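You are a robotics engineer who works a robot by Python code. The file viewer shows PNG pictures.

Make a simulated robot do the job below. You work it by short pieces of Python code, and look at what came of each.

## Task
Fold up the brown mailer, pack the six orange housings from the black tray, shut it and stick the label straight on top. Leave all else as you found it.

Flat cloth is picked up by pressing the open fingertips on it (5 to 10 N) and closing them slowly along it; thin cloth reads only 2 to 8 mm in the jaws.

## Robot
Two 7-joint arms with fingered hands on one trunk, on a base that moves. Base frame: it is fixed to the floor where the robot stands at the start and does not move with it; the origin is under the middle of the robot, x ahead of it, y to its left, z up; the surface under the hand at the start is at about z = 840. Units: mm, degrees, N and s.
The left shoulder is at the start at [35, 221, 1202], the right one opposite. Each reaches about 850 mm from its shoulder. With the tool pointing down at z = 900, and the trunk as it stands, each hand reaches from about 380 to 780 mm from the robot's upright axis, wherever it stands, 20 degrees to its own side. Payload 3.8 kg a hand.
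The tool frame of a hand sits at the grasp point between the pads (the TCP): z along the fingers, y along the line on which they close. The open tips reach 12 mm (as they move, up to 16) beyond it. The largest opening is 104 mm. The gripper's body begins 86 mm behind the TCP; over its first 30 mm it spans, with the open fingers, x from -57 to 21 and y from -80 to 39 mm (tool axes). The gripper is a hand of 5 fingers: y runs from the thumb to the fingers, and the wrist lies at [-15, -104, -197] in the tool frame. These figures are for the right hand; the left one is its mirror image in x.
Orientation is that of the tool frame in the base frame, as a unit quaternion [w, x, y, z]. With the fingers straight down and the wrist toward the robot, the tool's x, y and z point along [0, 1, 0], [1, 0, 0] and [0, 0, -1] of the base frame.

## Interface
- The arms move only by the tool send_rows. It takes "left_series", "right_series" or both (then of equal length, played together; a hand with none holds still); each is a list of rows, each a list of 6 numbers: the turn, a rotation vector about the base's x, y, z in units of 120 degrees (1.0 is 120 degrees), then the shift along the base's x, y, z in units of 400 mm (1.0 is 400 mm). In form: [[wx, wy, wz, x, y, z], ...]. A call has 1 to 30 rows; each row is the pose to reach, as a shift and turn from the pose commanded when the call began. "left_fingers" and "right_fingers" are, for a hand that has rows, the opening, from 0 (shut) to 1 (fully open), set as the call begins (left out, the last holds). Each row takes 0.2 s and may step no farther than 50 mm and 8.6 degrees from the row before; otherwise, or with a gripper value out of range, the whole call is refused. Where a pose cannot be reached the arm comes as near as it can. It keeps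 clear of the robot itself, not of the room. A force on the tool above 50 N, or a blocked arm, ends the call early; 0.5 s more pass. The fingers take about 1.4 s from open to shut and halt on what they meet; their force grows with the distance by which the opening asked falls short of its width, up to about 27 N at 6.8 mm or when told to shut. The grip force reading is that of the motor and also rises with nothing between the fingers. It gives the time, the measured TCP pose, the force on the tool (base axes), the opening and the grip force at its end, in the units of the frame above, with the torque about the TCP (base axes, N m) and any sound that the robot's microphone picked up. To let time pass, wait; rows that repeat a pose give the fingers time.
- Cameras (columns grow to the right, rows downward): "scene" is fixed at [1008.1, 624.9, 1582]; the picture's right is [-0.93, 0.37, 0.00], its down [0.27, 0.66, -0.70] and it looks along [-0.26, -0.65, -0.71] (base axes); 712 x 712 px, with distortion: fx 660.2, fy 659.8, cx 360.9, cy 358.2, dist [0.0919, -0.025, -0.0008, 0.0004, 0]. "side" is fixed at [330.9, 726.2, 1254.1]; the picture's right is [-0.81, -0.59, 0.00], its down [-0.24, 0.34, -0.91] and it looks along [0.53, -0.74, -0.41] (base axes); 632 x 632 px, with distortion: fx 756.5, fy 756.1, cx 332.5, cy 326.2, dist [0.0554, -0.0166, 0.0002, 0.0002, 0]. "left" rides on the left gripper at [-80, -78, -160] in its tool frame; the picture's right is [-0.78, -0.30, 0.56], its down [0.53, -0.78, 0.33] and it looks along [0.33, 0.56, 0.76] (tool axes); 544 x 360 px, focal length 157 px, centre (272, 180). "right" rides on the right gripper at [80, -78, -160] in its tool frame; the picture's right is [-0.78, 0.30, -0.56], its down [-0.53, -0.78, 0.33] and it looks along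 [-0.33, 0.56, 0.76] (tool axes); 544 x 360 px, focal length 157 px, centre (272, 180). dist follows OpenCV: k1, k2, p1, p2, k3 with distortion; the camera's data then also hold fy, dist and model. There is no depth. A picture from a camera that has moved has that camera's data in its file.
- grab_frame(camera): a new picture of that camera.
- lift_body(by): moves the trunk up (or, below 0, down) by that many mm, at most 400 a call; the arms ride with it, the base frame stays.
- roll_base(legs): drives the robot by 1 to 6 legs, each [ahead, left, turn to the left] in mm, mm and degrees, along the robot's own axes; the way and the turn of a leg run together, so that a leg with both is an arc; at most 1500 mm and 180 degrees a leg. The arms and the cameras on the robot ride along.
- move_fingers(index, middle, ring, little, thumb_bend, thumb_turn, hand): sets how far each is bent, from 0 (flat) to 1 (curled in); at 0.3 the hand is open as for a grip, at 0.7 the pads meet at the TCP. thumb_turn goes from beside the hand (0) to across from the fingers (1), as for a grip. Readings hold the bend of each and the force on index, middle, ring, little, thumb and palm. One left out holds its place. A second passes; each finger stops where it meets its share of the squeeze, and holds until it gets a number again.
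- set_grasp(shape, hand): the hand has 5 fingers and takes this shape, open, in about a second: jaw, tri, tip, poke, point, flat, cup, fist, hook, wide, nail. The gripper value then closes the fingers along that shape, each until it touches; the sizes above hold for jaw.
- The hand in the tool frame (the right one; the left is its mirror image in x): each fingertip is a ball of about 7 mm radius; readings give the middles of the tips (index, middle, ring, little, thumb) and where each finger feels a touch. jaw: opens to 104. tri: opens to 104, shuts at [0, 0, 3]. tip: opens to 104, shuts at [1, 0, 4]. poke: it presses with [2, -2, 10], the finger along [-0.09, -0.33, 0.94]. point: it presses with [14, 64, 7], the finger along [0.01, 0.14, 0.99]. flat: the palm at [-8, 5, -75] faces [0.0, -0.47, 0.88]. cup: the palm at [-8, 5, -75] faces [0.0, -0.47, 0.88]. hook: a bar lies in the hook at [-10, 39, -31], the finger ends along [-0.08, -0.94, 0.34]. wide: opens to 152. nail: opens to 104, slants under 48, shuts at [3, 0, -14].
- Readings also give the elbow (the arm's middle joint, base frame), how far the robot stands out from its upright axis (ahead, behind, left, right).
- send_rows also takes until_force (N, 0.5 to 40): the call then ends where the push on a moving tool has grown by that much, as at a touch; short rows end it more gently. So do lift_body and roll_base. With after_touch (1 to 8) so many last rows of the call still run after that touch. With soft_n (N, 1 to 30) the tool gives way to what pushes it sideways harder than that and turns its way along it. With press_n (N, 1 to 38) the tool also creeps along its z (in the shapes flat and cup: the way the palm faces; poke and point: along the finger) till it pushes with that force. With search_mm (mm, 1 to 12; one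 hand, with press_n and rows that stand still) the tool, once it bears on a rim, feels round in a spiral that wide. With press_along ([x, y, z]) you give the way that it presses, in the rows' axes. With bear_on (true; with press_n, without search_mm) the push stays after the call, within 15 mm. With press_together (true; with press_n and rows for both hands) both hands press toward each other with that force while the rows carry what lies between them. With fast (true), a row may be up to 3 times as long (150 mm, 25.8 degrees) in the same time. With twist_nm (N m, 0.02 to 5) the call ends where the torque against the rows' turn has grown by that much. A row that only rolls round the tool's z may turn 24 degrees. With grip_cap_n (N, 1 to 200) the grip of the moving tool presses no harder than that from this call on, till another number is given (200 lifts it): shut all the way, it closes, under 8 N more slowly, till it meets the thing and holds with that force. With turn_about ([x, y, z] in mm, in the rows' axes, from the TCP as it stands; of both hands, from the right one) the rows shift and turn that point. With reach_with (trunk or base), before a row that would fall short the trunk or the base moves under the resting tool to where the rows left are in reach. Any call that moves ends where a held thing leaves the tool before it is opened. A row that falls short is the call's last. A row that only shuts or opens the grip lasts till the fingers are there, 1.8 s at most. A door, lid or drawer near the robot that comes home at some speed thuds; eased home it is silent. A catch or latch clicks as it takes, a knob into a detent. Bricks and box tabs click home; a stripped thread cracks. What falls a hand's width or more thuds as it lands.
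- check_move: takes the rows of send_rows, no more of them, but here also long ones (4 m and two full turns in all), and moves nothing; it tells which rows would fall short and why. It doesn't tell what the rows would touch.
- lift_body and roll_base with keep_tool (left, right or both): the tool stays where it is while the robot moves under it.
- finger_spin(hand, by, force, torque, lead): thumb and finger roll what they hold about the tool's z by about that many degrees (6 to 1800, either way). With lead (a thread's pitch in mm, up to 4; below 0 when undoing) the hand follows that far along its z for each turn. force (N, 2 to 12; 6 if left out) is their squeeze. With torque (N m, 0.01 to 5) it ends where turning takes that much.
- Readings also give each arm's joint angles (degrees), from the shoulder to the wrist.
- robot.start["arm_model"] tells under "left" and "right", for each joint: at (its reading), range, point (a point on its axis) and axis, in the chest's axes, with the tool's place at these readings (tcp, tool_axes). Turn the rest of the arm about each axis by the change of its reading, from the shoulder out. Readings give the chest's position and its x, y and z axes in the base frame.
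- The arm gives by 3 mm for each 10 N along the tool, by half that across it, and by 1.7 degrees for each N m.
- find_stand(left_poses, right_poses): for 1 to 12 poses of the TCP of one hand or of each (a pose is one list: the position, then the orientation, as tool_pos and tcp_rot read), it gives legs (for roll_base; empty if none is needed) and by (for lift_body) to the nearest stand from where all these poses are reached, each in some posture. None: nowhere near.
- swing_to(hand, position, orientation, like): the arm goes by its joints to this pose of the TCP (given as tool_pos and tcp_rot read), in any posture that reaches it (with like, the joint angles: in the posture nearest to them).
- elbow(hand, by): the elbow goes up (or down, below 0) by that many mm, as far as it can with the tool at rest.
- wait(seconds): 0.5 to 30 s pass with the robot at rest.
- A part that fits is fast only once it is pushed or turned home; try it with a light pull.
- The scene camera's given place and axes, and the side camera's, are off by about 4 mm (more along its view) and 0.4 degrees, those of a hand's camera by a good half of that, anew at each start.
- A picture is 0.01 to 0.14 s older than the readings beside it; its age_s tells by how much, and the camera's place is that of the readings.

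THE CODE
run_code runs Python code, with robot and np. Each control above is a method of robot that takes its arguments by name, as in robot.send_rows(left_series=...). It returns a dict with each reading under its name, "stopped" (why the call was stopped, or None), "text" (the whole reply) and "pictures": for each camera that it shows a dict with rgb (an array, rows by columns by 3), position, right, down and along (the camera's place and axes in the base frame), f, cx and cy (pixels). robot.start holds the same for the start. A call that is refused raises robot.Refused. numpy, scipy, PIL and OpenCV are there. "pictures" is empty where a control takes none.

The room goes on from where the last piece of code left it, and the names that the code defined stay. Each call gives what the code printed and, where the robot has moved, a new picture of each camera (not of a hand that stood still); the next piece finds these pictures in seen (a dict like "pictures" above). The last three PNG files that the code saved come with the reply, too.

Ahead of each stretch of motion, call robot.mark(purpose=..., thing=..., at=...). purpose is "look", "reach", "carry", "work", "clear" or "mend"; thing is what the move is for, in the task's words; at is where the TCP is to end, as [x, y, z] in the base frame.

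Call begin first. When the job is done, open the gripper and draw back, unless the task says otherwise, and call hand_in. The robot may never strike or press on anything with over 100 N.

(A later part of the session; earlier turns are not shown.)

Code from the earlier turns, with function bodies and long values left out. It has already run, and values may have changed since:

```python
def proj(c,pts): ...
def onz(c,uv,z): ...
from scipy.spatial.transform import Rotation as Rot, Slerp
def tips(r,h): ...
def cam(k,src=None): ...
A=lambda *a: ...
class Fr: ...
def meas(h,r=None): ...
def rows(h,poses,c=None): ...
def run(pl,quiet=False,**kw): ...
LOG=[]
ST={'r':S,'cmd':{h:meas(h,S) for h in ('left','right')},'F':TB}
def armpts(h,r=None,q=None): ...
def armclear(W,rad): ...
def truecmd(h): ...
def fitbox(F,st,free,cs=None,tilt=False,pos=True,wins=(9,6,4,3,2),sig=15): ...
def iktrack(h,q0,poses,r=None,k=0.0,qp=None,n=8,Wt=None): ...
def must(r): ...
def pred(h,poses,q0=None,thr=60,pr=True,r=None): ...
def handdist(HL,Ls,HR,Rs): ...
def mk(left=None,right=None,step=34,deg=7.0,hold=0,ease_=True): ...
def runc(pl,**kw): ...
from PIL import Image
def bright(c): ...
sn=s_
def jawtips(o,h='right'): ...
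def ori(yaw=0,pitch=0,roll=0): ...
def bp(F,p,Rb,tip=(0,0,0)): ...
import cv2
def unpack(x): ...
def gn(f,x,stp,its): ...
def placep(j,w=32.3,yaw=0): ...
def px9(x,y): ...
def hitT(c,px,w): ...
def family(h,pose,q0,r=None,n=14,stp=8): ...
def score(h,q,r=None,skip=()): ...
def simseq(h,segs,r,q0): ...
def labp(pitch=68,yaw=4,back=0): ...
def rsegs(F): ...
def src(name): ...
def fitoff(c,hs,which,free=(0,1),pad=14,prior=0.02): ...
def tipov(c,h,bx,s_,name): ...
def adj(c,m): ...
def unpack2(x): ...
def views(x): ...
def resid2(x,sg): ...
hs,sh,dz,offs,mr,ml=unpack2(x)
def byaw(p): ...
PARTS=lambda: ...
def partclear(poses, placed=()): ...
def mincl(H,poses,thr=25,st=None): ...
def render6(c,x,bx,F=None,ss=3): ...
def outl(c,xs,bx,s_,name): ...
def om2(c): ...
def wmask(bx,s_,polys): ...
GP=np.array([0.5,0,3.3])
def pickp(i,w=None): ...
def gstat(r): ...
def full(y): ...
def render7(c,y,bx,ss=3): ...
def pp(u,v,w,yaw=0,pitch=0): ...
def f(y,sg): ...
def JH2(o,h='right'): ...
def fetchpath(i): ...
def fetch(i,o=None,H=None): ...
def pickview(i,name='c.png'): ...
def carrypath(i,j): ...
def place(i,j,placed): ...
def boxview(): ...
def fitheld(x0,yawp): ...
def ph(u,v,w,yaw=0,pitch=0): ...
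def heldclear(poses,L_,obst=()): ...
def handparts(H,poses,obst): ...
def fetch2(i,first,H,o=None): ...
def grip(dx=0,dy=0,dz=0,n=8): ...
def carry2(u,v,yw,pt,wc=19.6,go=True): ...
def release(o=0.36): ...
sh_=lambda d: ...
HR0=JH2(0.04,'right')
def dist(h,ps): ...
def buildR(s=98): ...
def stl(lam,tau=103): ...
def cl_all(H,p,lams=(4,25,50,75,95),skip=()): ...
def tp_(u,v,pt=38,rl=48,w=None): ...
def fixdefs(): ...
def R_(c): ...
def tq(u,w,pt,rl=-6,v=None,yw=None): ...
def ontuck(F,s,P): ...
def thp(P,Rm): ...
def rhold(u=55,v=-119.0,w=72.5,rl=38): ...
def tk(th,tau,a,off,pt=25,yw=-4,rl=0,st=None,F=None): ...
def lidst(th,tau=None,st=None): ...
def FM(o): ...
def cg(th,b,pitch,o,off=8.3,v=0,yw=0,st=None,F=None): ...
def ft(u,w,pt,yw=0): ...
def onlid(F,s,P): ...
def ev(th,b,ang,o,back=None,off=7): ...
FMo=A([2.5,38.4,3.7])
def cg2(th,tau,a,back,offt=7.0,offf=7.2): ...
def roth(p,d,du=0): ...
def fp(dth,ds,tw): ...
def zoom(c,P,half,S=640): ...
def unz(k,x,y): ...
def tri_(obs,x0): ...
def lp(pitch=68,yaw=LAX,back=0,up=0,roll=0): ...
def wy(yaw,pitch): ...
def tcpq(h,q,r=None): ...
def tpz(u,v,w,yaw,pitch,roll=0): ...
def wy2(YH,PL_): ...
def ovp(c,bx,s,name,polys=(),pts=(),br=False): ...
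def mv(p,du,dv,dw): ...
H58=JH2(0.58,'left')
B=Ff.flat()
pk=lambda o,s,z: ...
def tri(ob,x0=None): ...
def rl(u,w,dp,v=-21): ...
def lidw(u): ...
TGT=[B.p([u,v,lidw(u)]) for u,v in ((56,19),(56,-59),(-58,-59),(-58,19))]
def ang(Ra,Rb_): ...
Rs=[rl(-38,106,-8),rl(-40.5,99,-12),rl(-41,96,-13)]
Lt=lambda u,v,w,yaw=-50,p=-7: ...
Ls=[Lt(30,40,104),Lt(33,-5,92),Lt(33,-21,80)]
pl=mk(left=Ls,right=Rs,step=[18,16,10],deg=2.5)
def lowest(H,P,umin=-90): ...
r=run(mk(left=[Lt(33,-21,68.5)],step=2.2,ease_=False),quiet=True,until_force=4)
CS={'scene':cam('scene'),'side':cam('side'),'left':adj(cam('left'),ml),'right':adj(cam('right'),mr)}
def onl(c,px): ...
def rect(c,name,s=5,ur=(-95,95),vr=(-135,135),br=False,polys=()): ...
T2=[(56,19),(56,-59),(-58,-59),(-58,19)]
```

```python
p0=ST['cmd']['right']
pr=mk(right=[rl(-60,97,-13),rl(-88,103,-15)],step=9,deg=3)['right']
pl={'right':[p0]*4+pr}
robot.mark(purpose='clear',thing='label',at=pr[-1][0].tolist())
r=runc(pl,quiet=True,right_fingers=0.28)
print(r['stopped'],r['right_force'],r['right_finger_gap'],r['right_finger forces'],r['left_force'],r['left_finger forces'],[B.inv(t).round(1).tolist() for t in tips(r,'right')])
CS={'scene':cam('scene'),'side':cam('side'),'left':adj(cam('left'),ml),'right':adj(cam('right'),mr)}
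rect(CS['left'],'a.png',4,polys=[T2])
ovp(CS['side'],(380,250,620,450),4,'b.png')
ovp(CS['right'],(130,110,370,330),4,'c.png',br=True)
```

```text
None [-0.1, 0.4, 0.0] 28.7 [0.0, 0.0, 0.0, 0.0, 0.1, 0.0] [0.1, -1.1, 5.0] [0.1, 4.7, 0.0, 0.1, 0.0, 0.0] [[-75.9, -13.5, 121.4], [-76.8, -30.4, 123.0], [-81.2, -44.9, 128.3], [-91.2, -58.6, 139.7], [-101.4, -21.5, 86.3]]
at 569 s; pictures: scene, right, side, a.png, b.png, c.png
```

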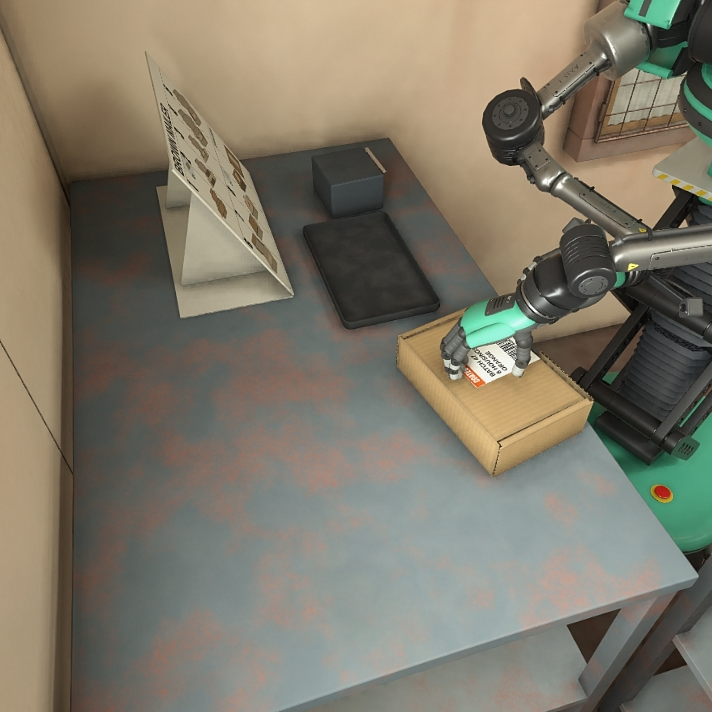

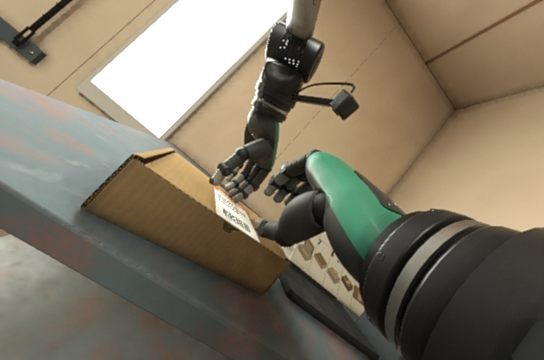

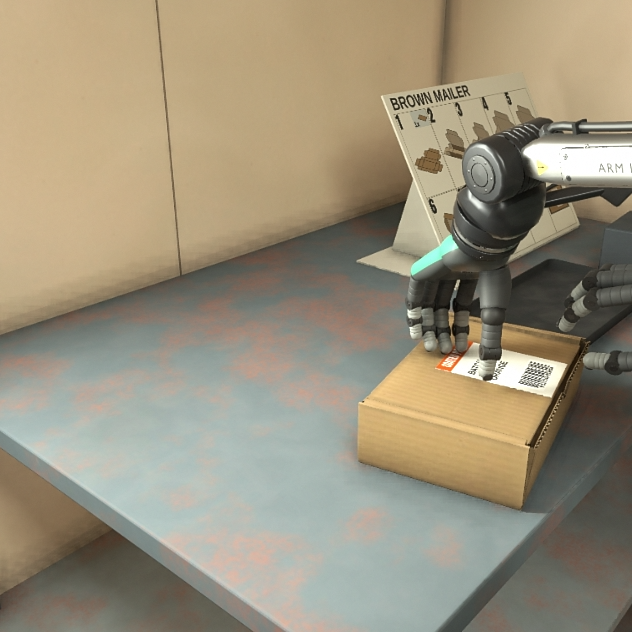

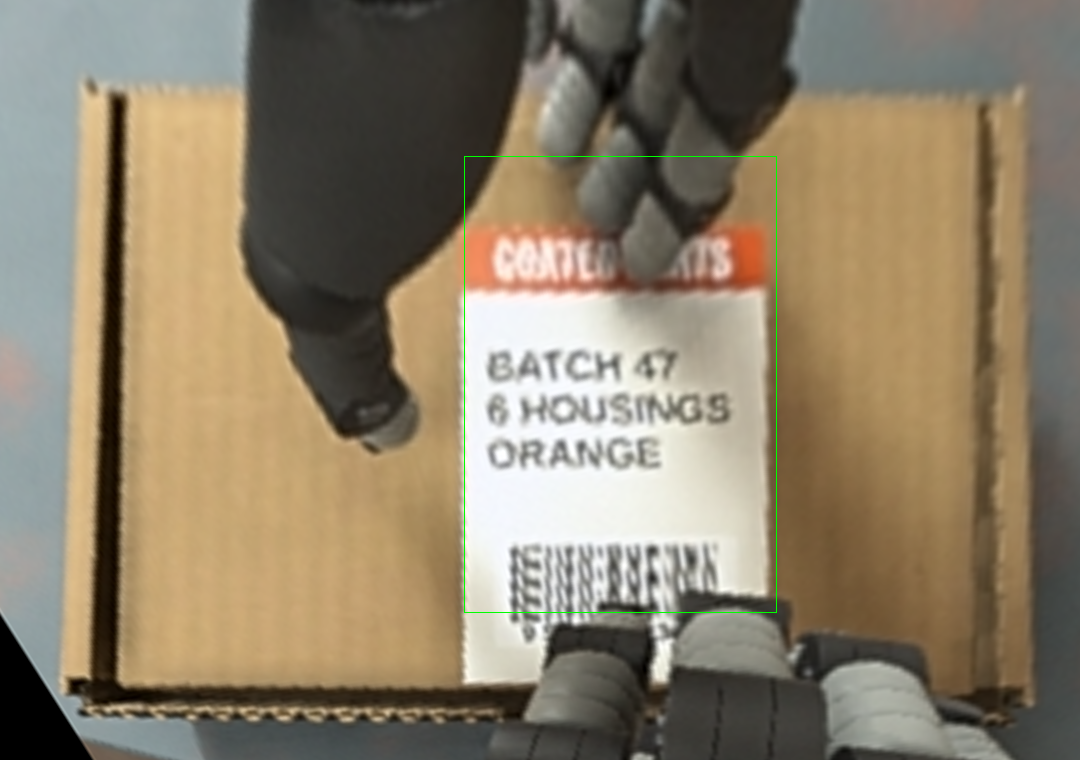

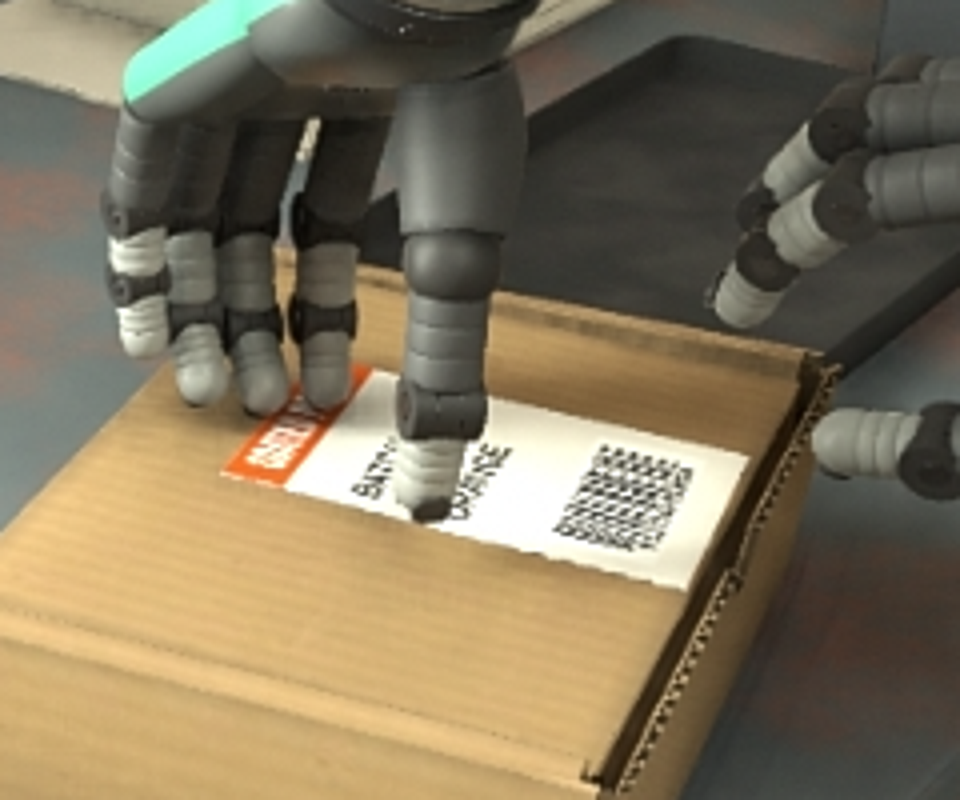

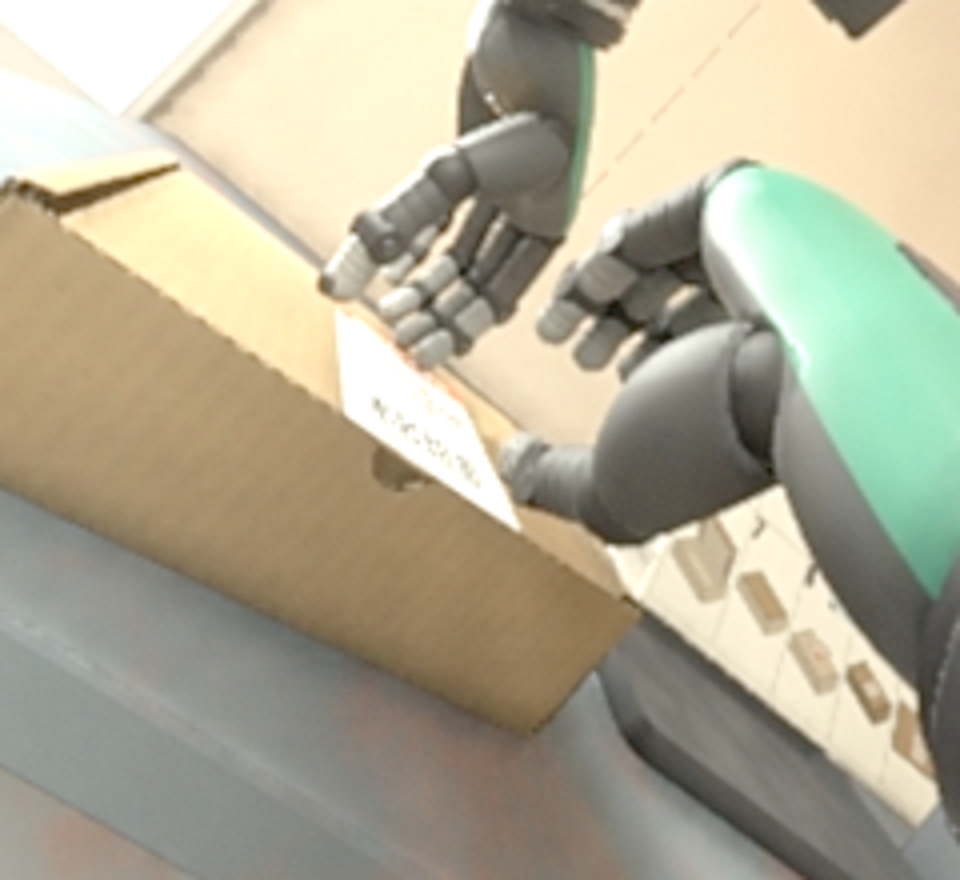

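```python
print(src('fitbox'))
rect(CS['scene'],'a.png',4,polys=[T2]); rect(CS['side'],'b.png',4,polys=[T2])
ovp(CS['side'],(500,335,600,425),10,'c.png')
print([B.inv(t).round(1).tolist() for t in tips(ST['r'],'left')], ST['r']['left_touch'])
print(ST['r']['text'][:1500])
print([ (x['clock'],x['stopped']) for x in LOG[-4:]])
```

```text
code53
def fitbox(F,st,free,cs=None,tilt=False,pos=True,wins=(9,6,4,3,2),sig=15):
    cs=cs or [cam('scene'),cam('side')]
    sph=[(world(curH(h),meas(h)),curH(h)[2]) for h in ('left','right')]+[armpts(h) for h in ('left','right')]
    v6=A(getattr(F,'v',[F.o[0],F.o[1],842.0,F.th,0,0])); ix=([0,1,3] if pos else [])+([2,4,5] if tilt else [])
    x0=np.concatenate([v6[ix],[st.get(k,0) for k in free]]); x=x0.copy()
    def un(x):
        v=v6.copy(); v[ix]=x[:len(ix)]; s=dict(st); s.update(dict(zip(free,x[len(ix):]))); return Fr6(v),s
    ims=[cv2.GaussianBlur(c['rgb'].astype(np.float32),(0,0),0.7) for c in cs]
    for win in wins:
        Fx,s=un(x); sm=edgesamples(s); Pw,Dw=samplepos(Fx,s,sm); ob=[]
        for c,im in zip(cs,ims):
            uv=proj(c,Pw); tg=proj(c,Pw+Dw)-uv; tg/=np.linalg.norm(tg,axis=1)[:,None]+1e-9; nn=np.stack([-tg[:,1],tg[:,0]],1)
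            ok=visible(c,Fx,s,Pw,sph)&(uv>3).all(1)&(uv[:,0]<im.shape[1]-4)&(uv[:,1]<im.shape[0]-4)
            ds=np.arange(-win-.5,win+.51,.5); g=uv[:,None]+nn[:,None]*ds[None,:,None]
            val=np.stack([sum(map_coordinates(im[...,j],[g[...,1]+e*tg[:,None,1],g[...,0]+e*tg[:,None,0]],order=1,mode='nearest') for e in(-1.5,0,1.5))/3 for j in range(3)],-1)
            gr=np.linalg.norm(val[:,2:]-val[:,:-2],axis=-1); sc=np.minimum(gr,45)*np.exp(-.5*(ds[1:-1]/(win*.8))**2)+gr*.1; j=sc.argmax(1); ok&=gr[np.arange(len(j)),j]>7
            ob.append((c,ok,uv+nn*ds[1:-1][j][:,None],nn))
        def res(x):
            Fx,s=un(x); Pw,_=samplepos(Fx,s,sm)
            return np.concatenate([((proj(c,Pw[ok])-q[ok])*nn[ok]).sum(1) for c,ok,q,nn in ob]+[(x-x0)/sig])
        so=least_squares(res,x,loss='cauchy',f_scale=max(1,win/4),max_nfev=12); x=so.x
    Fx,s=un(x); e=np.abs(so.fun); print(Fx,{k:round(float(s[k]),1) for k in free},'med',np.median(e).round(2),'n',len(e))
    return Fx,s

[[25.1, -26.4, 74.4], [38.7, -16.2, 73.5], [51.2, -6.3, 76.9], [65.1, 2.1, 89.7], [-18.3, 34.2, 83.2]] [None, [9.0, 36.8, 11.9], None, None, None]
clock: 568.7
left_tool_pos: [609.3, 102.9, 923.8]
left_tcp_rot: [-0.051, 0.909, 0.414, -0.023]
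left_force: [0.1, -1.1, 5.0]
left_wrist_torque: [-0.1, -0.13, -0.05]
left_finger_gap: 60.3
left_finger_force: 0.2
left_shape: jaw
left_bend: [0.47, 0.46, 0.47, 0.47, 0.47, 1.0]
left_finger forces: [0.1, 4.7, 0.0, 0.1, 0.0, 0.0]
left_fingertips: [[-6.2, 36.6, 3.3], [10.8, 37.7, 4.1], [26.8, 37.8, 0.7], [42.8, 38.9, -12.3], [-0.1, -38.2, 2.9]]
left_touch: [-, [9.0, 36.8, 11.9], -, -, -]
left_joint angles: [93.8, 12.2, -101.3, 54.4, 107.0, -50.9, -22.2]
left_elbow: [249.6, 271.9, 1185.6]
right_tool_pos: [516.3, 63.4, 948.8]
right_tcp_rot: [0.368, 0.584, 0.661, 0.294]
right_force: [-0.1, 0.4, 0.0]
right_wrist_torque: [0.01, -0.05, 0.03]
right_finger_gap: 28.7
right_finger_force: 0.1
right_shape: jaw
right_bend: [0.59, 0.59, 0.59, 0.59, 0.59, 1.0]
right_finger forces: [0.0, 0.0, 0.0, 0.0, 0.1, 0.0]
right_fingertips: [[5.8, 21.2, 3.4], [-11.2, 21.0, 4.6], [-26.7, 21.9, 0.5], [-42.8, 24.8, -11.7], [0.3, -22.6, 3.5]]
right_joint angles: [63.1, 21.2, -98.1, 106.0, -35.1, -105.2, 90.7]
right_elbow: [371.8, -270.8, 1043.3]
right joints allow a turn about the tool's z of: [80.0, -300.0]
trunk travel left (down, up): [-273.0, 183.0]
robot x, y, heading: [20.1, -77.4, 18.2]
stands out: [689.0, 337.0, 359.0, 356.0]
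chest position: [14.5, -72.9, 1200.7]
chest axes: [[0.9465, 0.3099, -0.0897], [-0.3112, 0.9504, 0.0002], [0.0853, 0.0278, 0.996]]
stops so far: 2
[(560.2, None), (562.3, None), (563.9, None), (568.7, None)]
at 569 s; pictures: a.png, b.png, c.png
```

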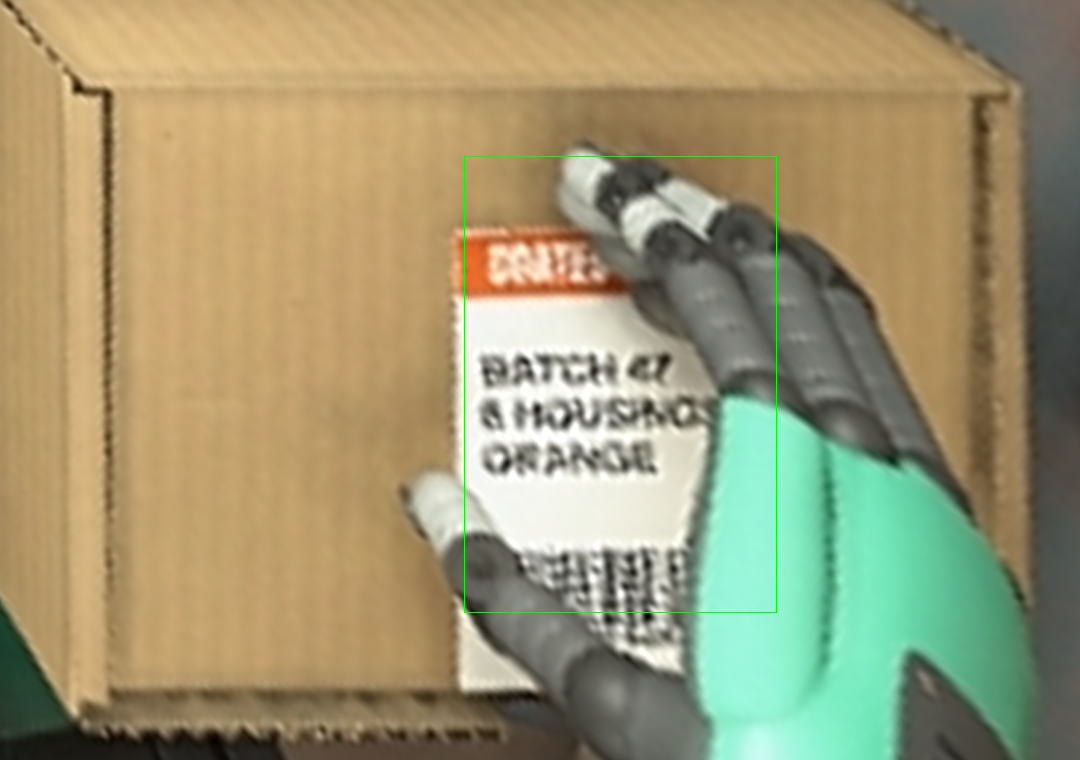

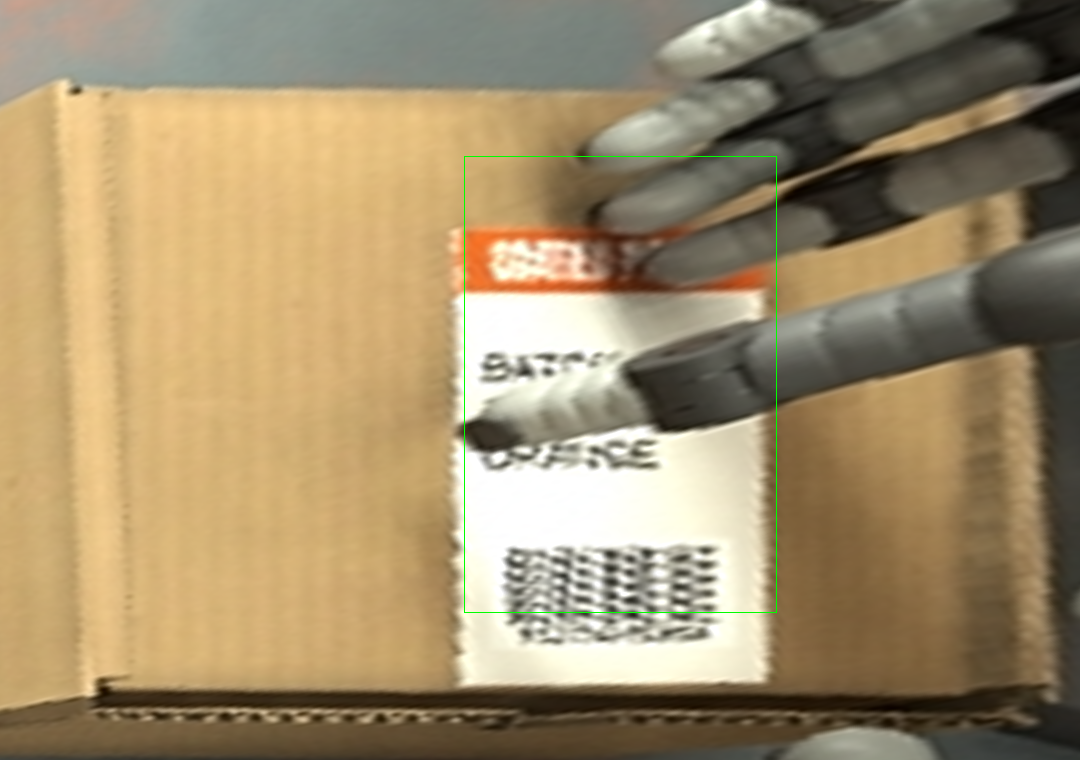

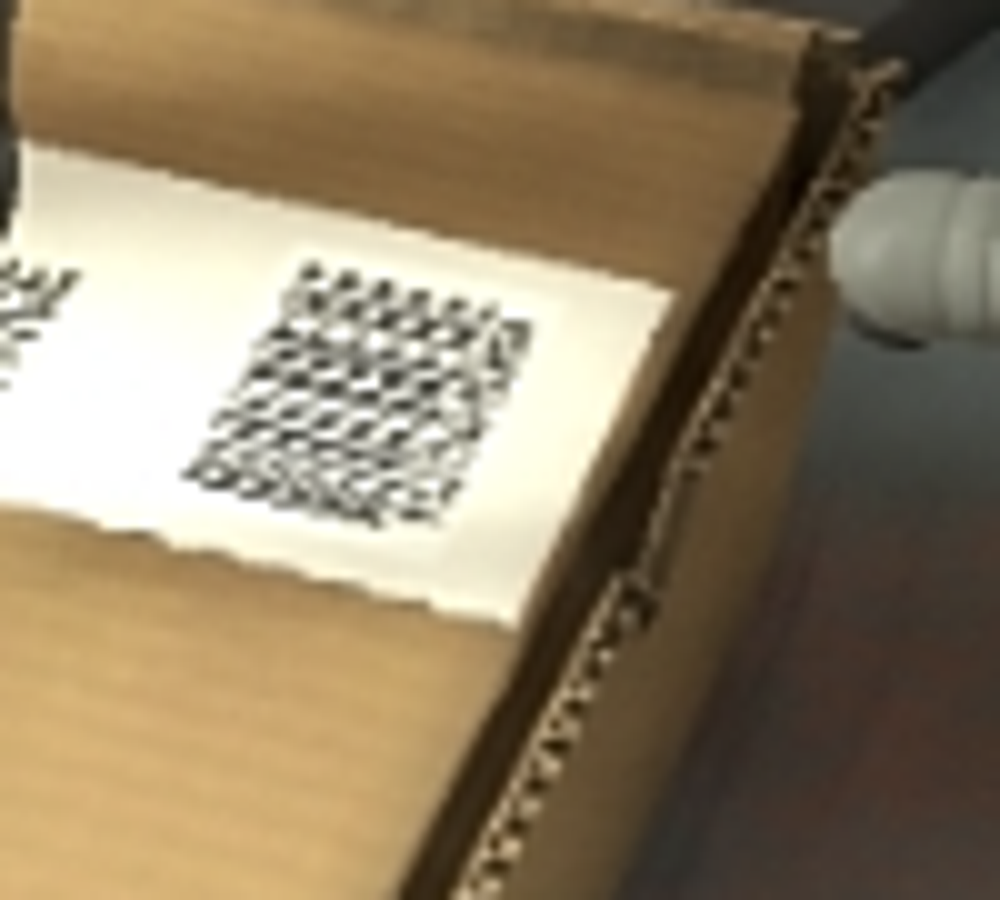

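```python
B0=B
Bx,sx=fitbox(B,sn,['lid','front'],wins=(4,3,2)) if 'lid' in sn else (None,None)
print(sn); print(B, Bx)
c=truecmd('left'); print('left cmd FMo',B.inv(c[0]+c[1]@A(FMo)),'meas',B.inv(meas('left')[0]+meas('left')[1]@A(FMo)))
print(src('Fr6')[:600] if True else '')
for k in (-3,-2,-1): print(LOG[k]['clock'],LOG[k]['left_tool_pos'],LOG[k]['left_joint angles'],LOG[k]['chest position'],LOG[k]['chest axes'][2],LOG[k]['robot x, y, heading'])
```

```text
Fr6([600.9, 96.5, 842.0, 8.3, 0.0, 0.0]) {'lid': 90.5, 'front': 89.9} med 0.46 n 447
{'front': 86.5, 'feL': 90, 'feR': 90, 'back': np.float64(91.3887552609853), 'lid': np.float64(90.56991577210454), 'flL': np.float64(89.79002231659506), 'tuck': 88, 'beR': 90, 'beL': 90, 'outL': 90, 'brL': 90, 'inL': 90, 'outR': 90, 'brR': 90, 'inR': 90, 'flR': np.float64(100.58378444322882)}
Fr(603.6,96.9,8.75,842.0) Fr6([600.9, 96.5, 842.0, 8.3, 0.0, 0.0])
left cmd FMo [ 33.37 -21.13  68.36] meas [ 32.82 -22.15  73.84]
Traceback (most recent call last):
  File "code345", line 6, in <module>
    print(src('Fr6')[:600] if True else '')
          ~~~~~~~~~~^^^^^^
TypeError: 'NoneType' object is not subscriptable
at 569 s; pictures: scene, side
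```

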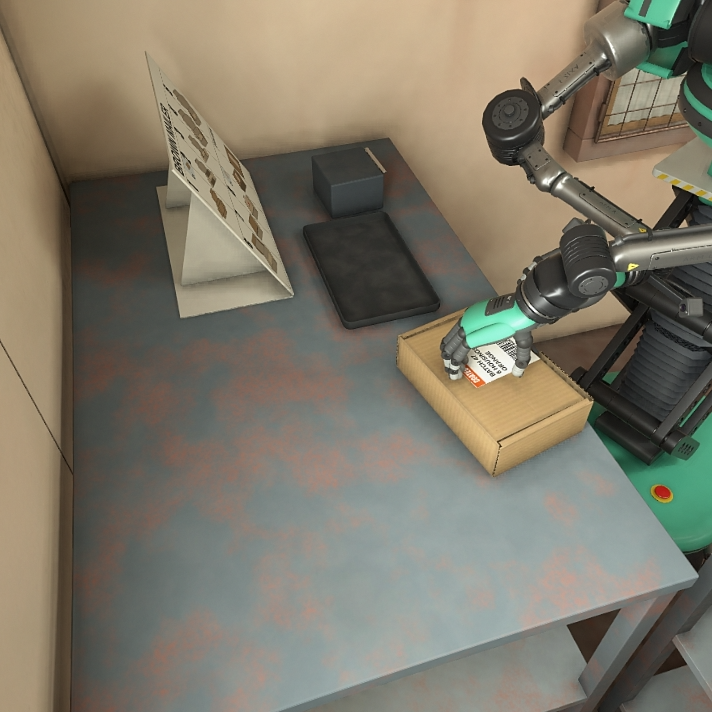

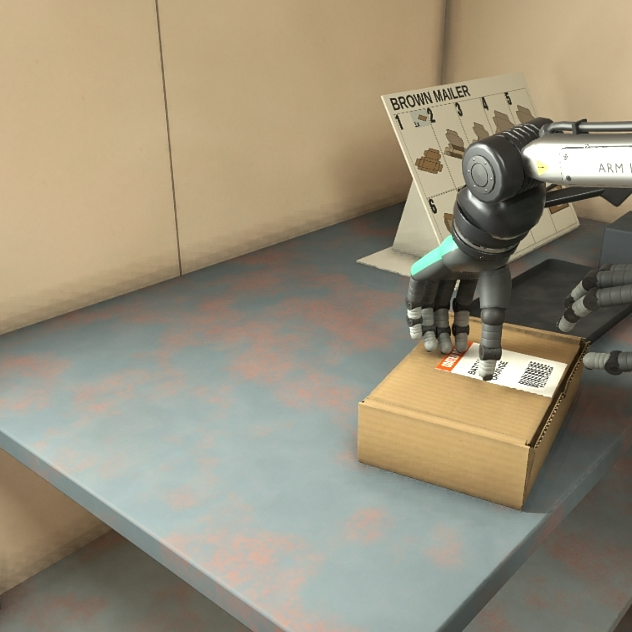

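```python
B=Fr(600.9,96.5,8.3,842.0); print(B)
HR58=JH2(0.58,'right'); Tj=jawtips(0.58,'right'); print(Tj.round(1)); FMr=(Tj[0]+Tj[1])/2
def Rw(u,v,dw=0,yaw=10,p=-9,roll=0): return bp(B,[u,v,lidw(u)+7.7+dw],ori(yaw,p,roll),FMr)
def Lh(u,v,dw=0,yaw=-65,p=-7,roll=0): return bp(B,[u,v,lidw(u)+7.7+dw],ori(yaw,p,roll),FMo)
for roll in (-4,0,4):
    P=Rw(0,0,roll=roll); print(roll,[(B.inv(P[0]+P[1]@t)).round(1).tolist() for t in Tj])
path=[(45,-19),(0,-19),(-52,-19),(-52,-45),(0,-45),(50,-45),(50,10),(0,10),(-52,10)]
for (lu,lv,ly) in ((30,75,-60),(30,80,-75),(10,80,-75),(10,85,-85),(40,85,-60)):
    for ry in (0,12,25):
        L=Lh(lu,lv,0,ly); Rs=[Rw(u,v,0,ry) for u,v in path]
        print((lu,lv,ly),ry,dist('left',[L]),max(dist('right',Rs)),handdist(H58,[L]*len(Rs),HR58,Rs))
```

```text
Fr(600.9,96.5,8.30,842.0)
[[  6.   37.2   3.4]
 [-11.   37.2   4. ]
 [-27.6  38.2   0. ]
 [-42.6  37.3 -16.1]
 [  0.  -38.2   2.4]]
-4 [[-1.4, 8.4, 70.4], [1.4, -8.4, 71.0], [5.8, -24.1, 75.9], [9.8, -37.5, 92.9], [-73.7, -9.5, 83.5]]
0 [[-1.4, 8.4, 71.0], [1.4, -8.4, 70.4], [5.9, -24.4, 74.2], [10.1, -38.9, 90.2], [-73.5, -10.4, 83.7]]
4 [[-1.4, 8.3, 71.6], [1.4, -8.3, 69.8], [5.9, -24.6, 72.4], [10.3, -40.2, 87.4], [-73.3, -11.3, 83.9]]
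(30, 75, -60) 0 [591] 557 [16, -2, 17, 37, 23, 39, 3, -31, 0]
(30, 75, -60) 12 [591] 550 [25, 20, 43, 64, 45, 51, 3, -8, 24]
(30, 75, -60) 25 [591] 548 [38, 30, 62, 79, 56, 63, 14, 4, 48]
(30, 80, -75) 0 [621] 557 [39, 34, 55, 77, 60, 65, 15, 6, 33]
(30, 80, -75) 12 [621] 550 [46, 39, 60, 81, 65, 72, 20, 10, 43]
(30, 80, -75) 25 [621] 548 [42, 35, 61, 81, 61, 68, 16, 7, 45]
(10, 80, -75) 0 [601] 557 [46, 33, 44, 68, 59, 68, 19, 5, 20]
(10, 80, -75) 12 [601] 550 [52, 41, 48, 72, 66, 78, 29, 13, 26]
(10, 80, -75) 25 [601] 548 [48, 37, 48, 70, 62, 74, 23, 9, 28]
(10, 85, -85) 0 [622] 557 [57, 50, 55, 80, 76, 76, 31, 21, 29]
(10, 85, -85) 12 [622] 550 [53, 46, 53, 77, 72, 79, 27, 17, 28]
(10, 85, -85) 25 [622] 548 [49, 42, 51, 75, 68, 75, 23, 13, 29]
(40, 85, -60) 0 [602] 557 [17, 7, 31, 51, 33, 43, 0, -20, 13]
(40, 85, -60) 12 [602] 550 [31, 32, 58, 78, 57, 57, 6, 4, 38]
(40, 85, -60) 25 [602] 548 [42, 43, 76, 94, 68, 69, 19, 18, 61]
at 569 s; pictures: none, as the robot has not moved
```

```python
def Rw(u,v,dw=0,yaw=12,p=-9,roll=-2.3): return bp(B,[u,v,lidw(u)+7.7+dw],ori(yaw,p,roll),FMr)
def Lh(u,v,dw=0,yaw=-75,p=-7,roll=4): return bp(B,[u,v,lidw(u)+7.7+dw],ori(yaw,p,roll),FMo)
Ls=[Lh(35,-12,10,-51,-7,0.5),Lh(24,35,18,-60,-7,2),Lh(10,76,13,-71,-7,3.5),Lh(5,85,5),Lh(5,85,2.5)]
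Rs=[bp(B,[-84,-24,110],ori(-10,48,-5),GP),bp(B,[-66,-28,118],ori(-2,27,-4),GP),bp(B,[-34,-28,106],ori(7,5,-3),GP),Rw(24,-17,13),Rw(28,-17,5)]
pl=mk(left=Ls,right=Rs,step=[12,26,26,18,8],deg=6.5)
print(len(pl['left']),handdist(H58,pl['left'],HR58,pl['right']))
pred('left',pl['left']); pred('right',pl['right']); print(dist('left',Ls),dist('right',Rs))
def low2(H,P):
    names,Ps,rad=H; W=A([B.inv(P[0]+P[1]@x) for x in Ps]); m=(W[:,0]>-84-rad)&(abs(W[:,1])<120+rad)
    return round(float((W[m,2]-rad[m]).min()),0) if m.any() else None
print([low2(HR58,p) for p in pl['right']]); print([low2(H58,p) for p in pl['left']])
```

```text
14 [46, 48, 46, 47, 40, 36, 33, 33, 32, 38, 42, 50, 50, 50]
  left q_end [91, 24, -94, 53, 115, -64, -64] margin [75, 35, 46, 51, 49, 51, 108] {'board3': 39}
  right q_end [70, 18, -63, 78, 40, -84, 48] margin [100, 41, 51, 33, 124, 8, 82] {}
[578, 575, 579, 582, 582] [420, 400, 452, 515, 520]
[127.0, 129.0, 130.0, 129.0, 128.0, 127.0, 120.0, 94.0, 95.0, 95.0, 88.0, 78.0, 72.0, 70.0]
[65.0, 71.0, 76.0, 78.0, 81.0, 83.0, 81.0, 79.0, 78.0, 76.0, 72.0, 69.0, 67.0, 66.0]
at 569 s; pictures: none, as the robot has not moved
```

```python
t=robot.check_move(left_series=rows('left',pl['left']),right_series=rows('right',pl['right']))['text']; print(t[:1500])
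print(armclear(*armpts('left')))
qs=iktrack('left',ST['r']['left_joint angles'],pl['left'])
print([int(armclear(*armpts('left',r=ST['r'],q=q))['board3']) for q in qs])
print(src('armclear'))
qs=iktrack('right',ST['r']['right_joint angles'],pl['right']); print(np.round(qs).astype(int))
```

```text
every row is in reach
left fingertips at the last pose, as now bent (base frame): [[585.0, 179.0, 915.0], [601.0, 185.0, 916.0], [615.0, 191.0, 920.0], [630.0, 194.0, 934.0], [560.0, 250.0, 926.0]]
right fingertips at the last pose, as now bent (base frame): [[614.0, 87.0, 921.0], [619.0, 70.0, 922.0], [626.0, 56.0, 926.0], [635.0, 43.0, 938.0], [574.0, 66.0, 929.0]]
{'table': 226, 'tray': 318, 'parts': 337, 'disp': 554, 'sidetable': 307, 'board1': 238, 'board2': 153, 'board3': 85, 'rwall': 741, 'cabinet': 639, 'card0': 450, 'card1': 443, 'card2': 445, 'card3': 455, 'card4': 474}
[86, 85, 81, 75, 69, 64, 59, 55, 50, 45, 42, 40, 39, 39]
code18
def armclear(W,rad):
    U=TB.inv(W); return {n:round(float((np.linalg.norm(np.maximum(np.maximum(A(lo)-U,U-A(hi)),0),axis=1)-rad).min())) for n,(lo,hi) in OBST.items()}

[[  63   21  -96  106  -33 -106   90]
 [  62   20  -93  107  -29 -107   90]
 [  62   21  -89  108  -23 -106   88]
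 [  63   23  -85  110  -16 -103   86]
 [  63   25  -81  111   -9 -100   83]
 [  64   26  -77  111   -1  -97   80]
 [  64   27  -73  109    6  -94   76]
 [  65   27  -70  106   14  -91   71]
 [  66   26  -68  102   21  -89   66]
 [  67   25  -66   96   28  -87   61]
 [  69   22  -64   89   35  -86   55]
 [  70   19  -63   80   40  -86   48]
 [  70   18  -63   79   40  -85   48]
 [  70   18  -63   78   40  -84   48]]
at 569 s; pictures: scene, side
```

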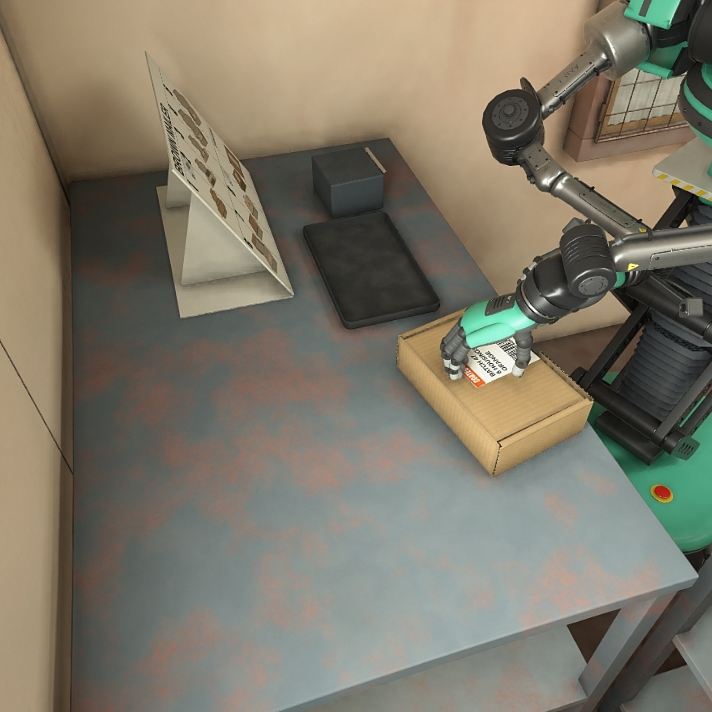

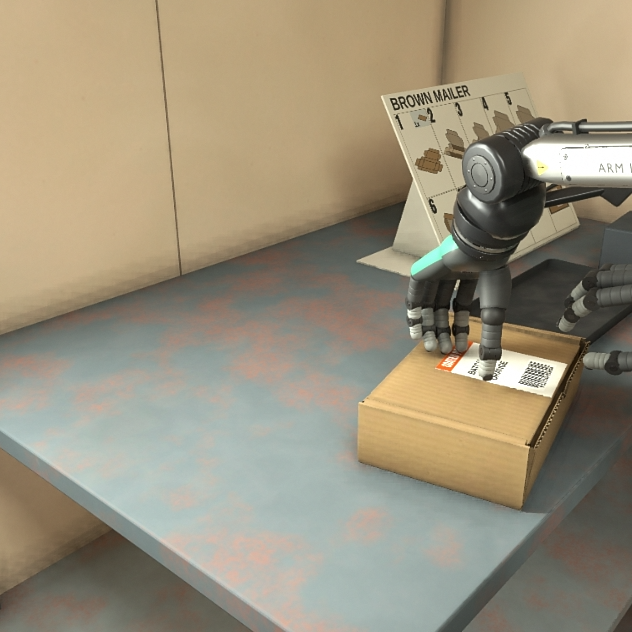

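```python
Ls[0]=Lh(36,-19,9,-50,-7,0.3)
pl=mk(left=Ls,right=Rs,step=[12,26,26,18,8],deg=6.5)
robot.mark(purpose='reach',thing='label',at=Rs[-1][0].tolist())
r=must(run(pl,quiet=True,right_fingers=0.58))
print(r['left_force'],r['right_force'],r['left_finger forces'],r['right_finger forces'])
robot.mark(purpose='work',thing='brown mailer',at=Lh(5,85,0)[0].tolist())
r=run({'left':[ST['cmd']['left']]*3},quiet=True,press_n=11,press_along=[0,0,-1],bear_on=True)
print(r['stopped'],r['clock'],r['left_force'],r['left_finger forces'],[B.inv(t).round(1).tolist() for t in tips(r,'left')])
print([B.inv(t).round(1).tolist() for t in tips(r,'right')],r['right_finger forces'])
def look():
    global CS
    CS={'scene':cam('scene'),'side':cam('side'),'left':adj(cam('left'),ml),'right':adj(cam('right'),mr)}
look()
rect(CS['left'],'a.png',4,polys=[T2]); rect(CS['right'],'b.png',4,polys=[T2]); rect(CS['scene'],'c.png',4,polys=[T2])
```

```text
[0.2, 0.5, -0.7] [-0.5, 0.5, -1.0] [0.0, 0.0, 0.0, 0.1, 0.0, 0.0] [0.0, 0.0, 0.0, 0.0, 0.1, 0.0]
None 573.0 [-0.2, -0.7, 12.8] [11.6, 0.0, 0.1, 0.0, 0.1, 0.0] [[-3.0, 85.6, 69.5], [12.5, 86.9, 70.7], [28.3, 90.4, 75.0], [43.5, 91.9, 88.9], [-17.8, 156.4, 79.2]]
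[[24.8, -6.2, 76.1], [27.8, -23.1, 77.1], [32.4, -38.6, 81.7], [39.9, -52.3, 92.6], [-46.6, -27.2, 89.0]] [0.1, 0.0, 0.1, 0.0, 0.0, 0.1]
at 573 s; pictures: scene, right, left, side, a.png, b.png, c.png
```

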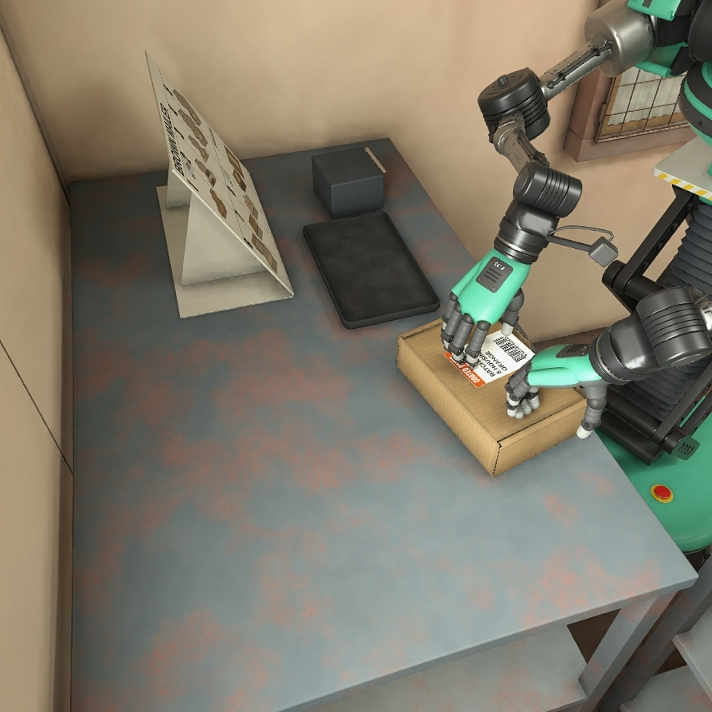

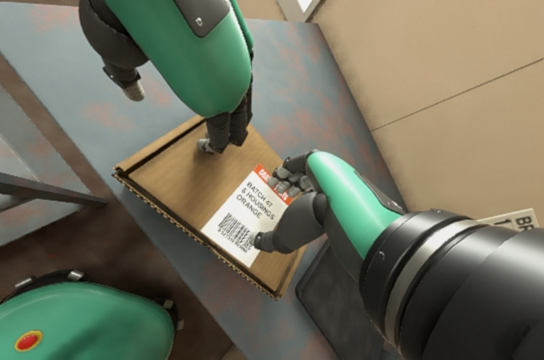

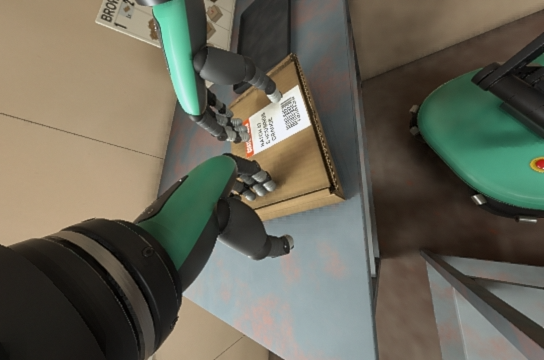

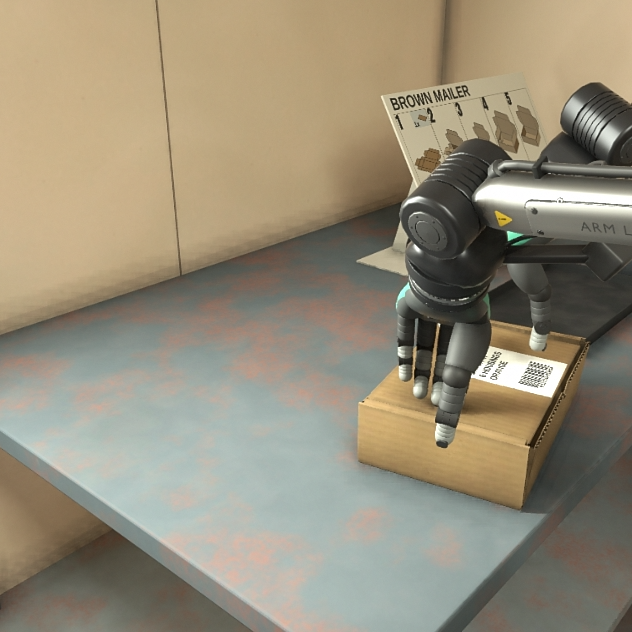

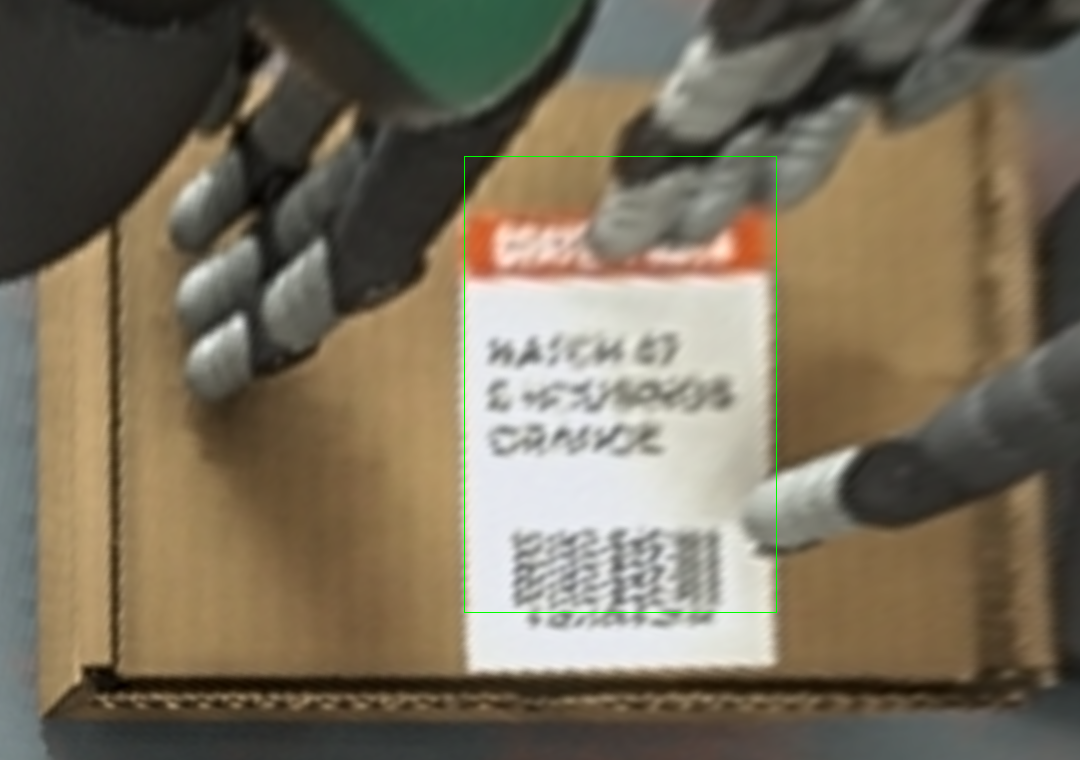

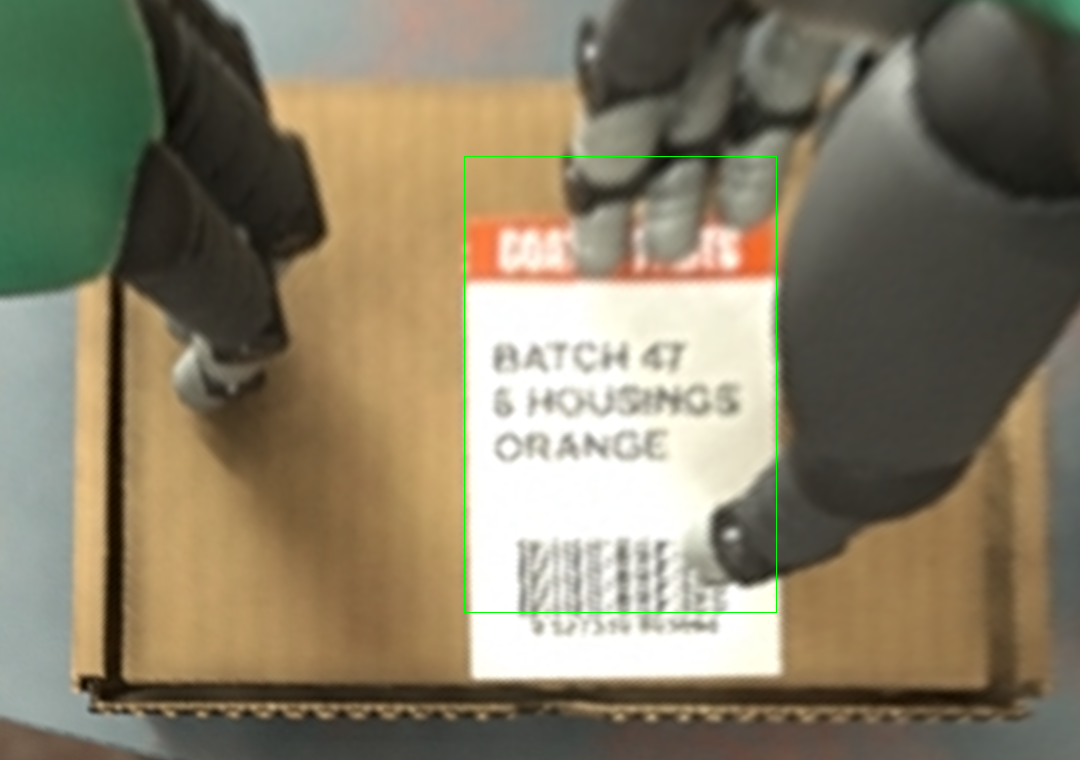

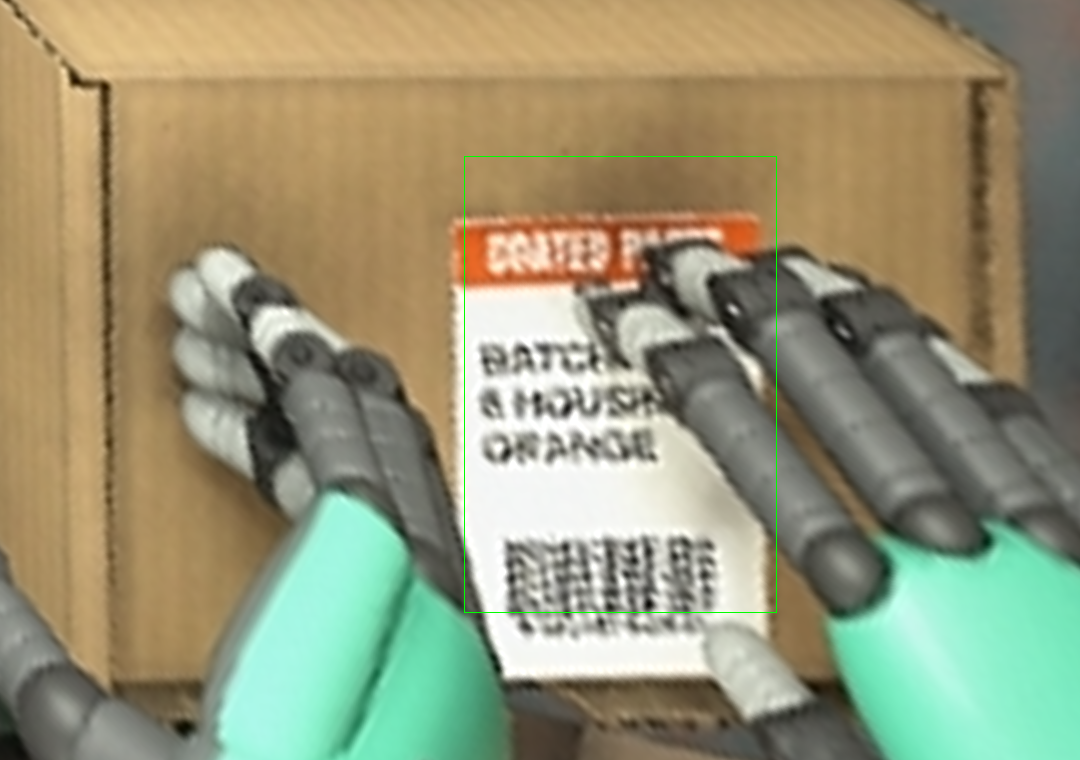

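```python
def Rw(u,v,dw=0,yaw=12,p=-9,roll=-0.8): return bp(B,[u,v,lidw(u)+7.7+dw],ori(yaw,p,roll),FMr)
robot.mark(purpose='mend',thing='label',at=Rw(43,-17,0)[0].tolist())
truecmd('right')
r=run(mk(right=[Rw(28,-17,-2.2)],step=1.9,ease_=False),quiet=True,until_force=2)
print(r['stopped'],r['right_force'],r['right_finger forces'],r['left_force'],[B.inv(t).round(1).tolist() for t in tips(r,'right')[:2]])
c=truecmd('right'); x=B.inv(c[0]+c[1]@FMr); dw=x[2]-lidw(x[0])-7.7; print('cmd',x,dw)
Fn=sum(r['right_finger forces'])
if 0.8<Fn<4.5:
    r=run(mk(right=[Rw(x[0]+16,-17,dw)],step=4),quiet=True)
    print(r['stopped'],r['right_force'],r['right_finger forces'],r['left_force'],[B.inv(t).round(1).tolist() for t in tips(r,'right')[:2]])
look()
rect(CS['left'],'a.png',4,polys=[T2]); rect(CS['right'],'b.png',4,polys=[T2]); rect(CS['scene'],'c.png',4,polys=[T2])
```

```text
stopped in row 5 (right hand): the force on the tool changed by as much as was asked; the commanded pose now lies on the row's line, as far along as the tool got [0.0, -0.4, 0.5] [1.4, 0.1, 0.0, 0.0, 0.0, 0.0] [-0.8, 2.0, 10.2] [[25.4, -8.3, 71.1], [28.4, -25.2, 71.8]]
cmd [ 27.91 -16.91  70.91] -0.7146996936021042
None [-0.4, -0.2, -0.3] [0.0, 0.1, 0.1, 0.0, 0.0, 0.0] [-0.6, 3.7, 12.4] [[42.5, -7.7, 71.4], [45.5, -24.7, 71.9]]
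at 577 s; pictures: scene, right, side, a.png, b.png, c.png
```

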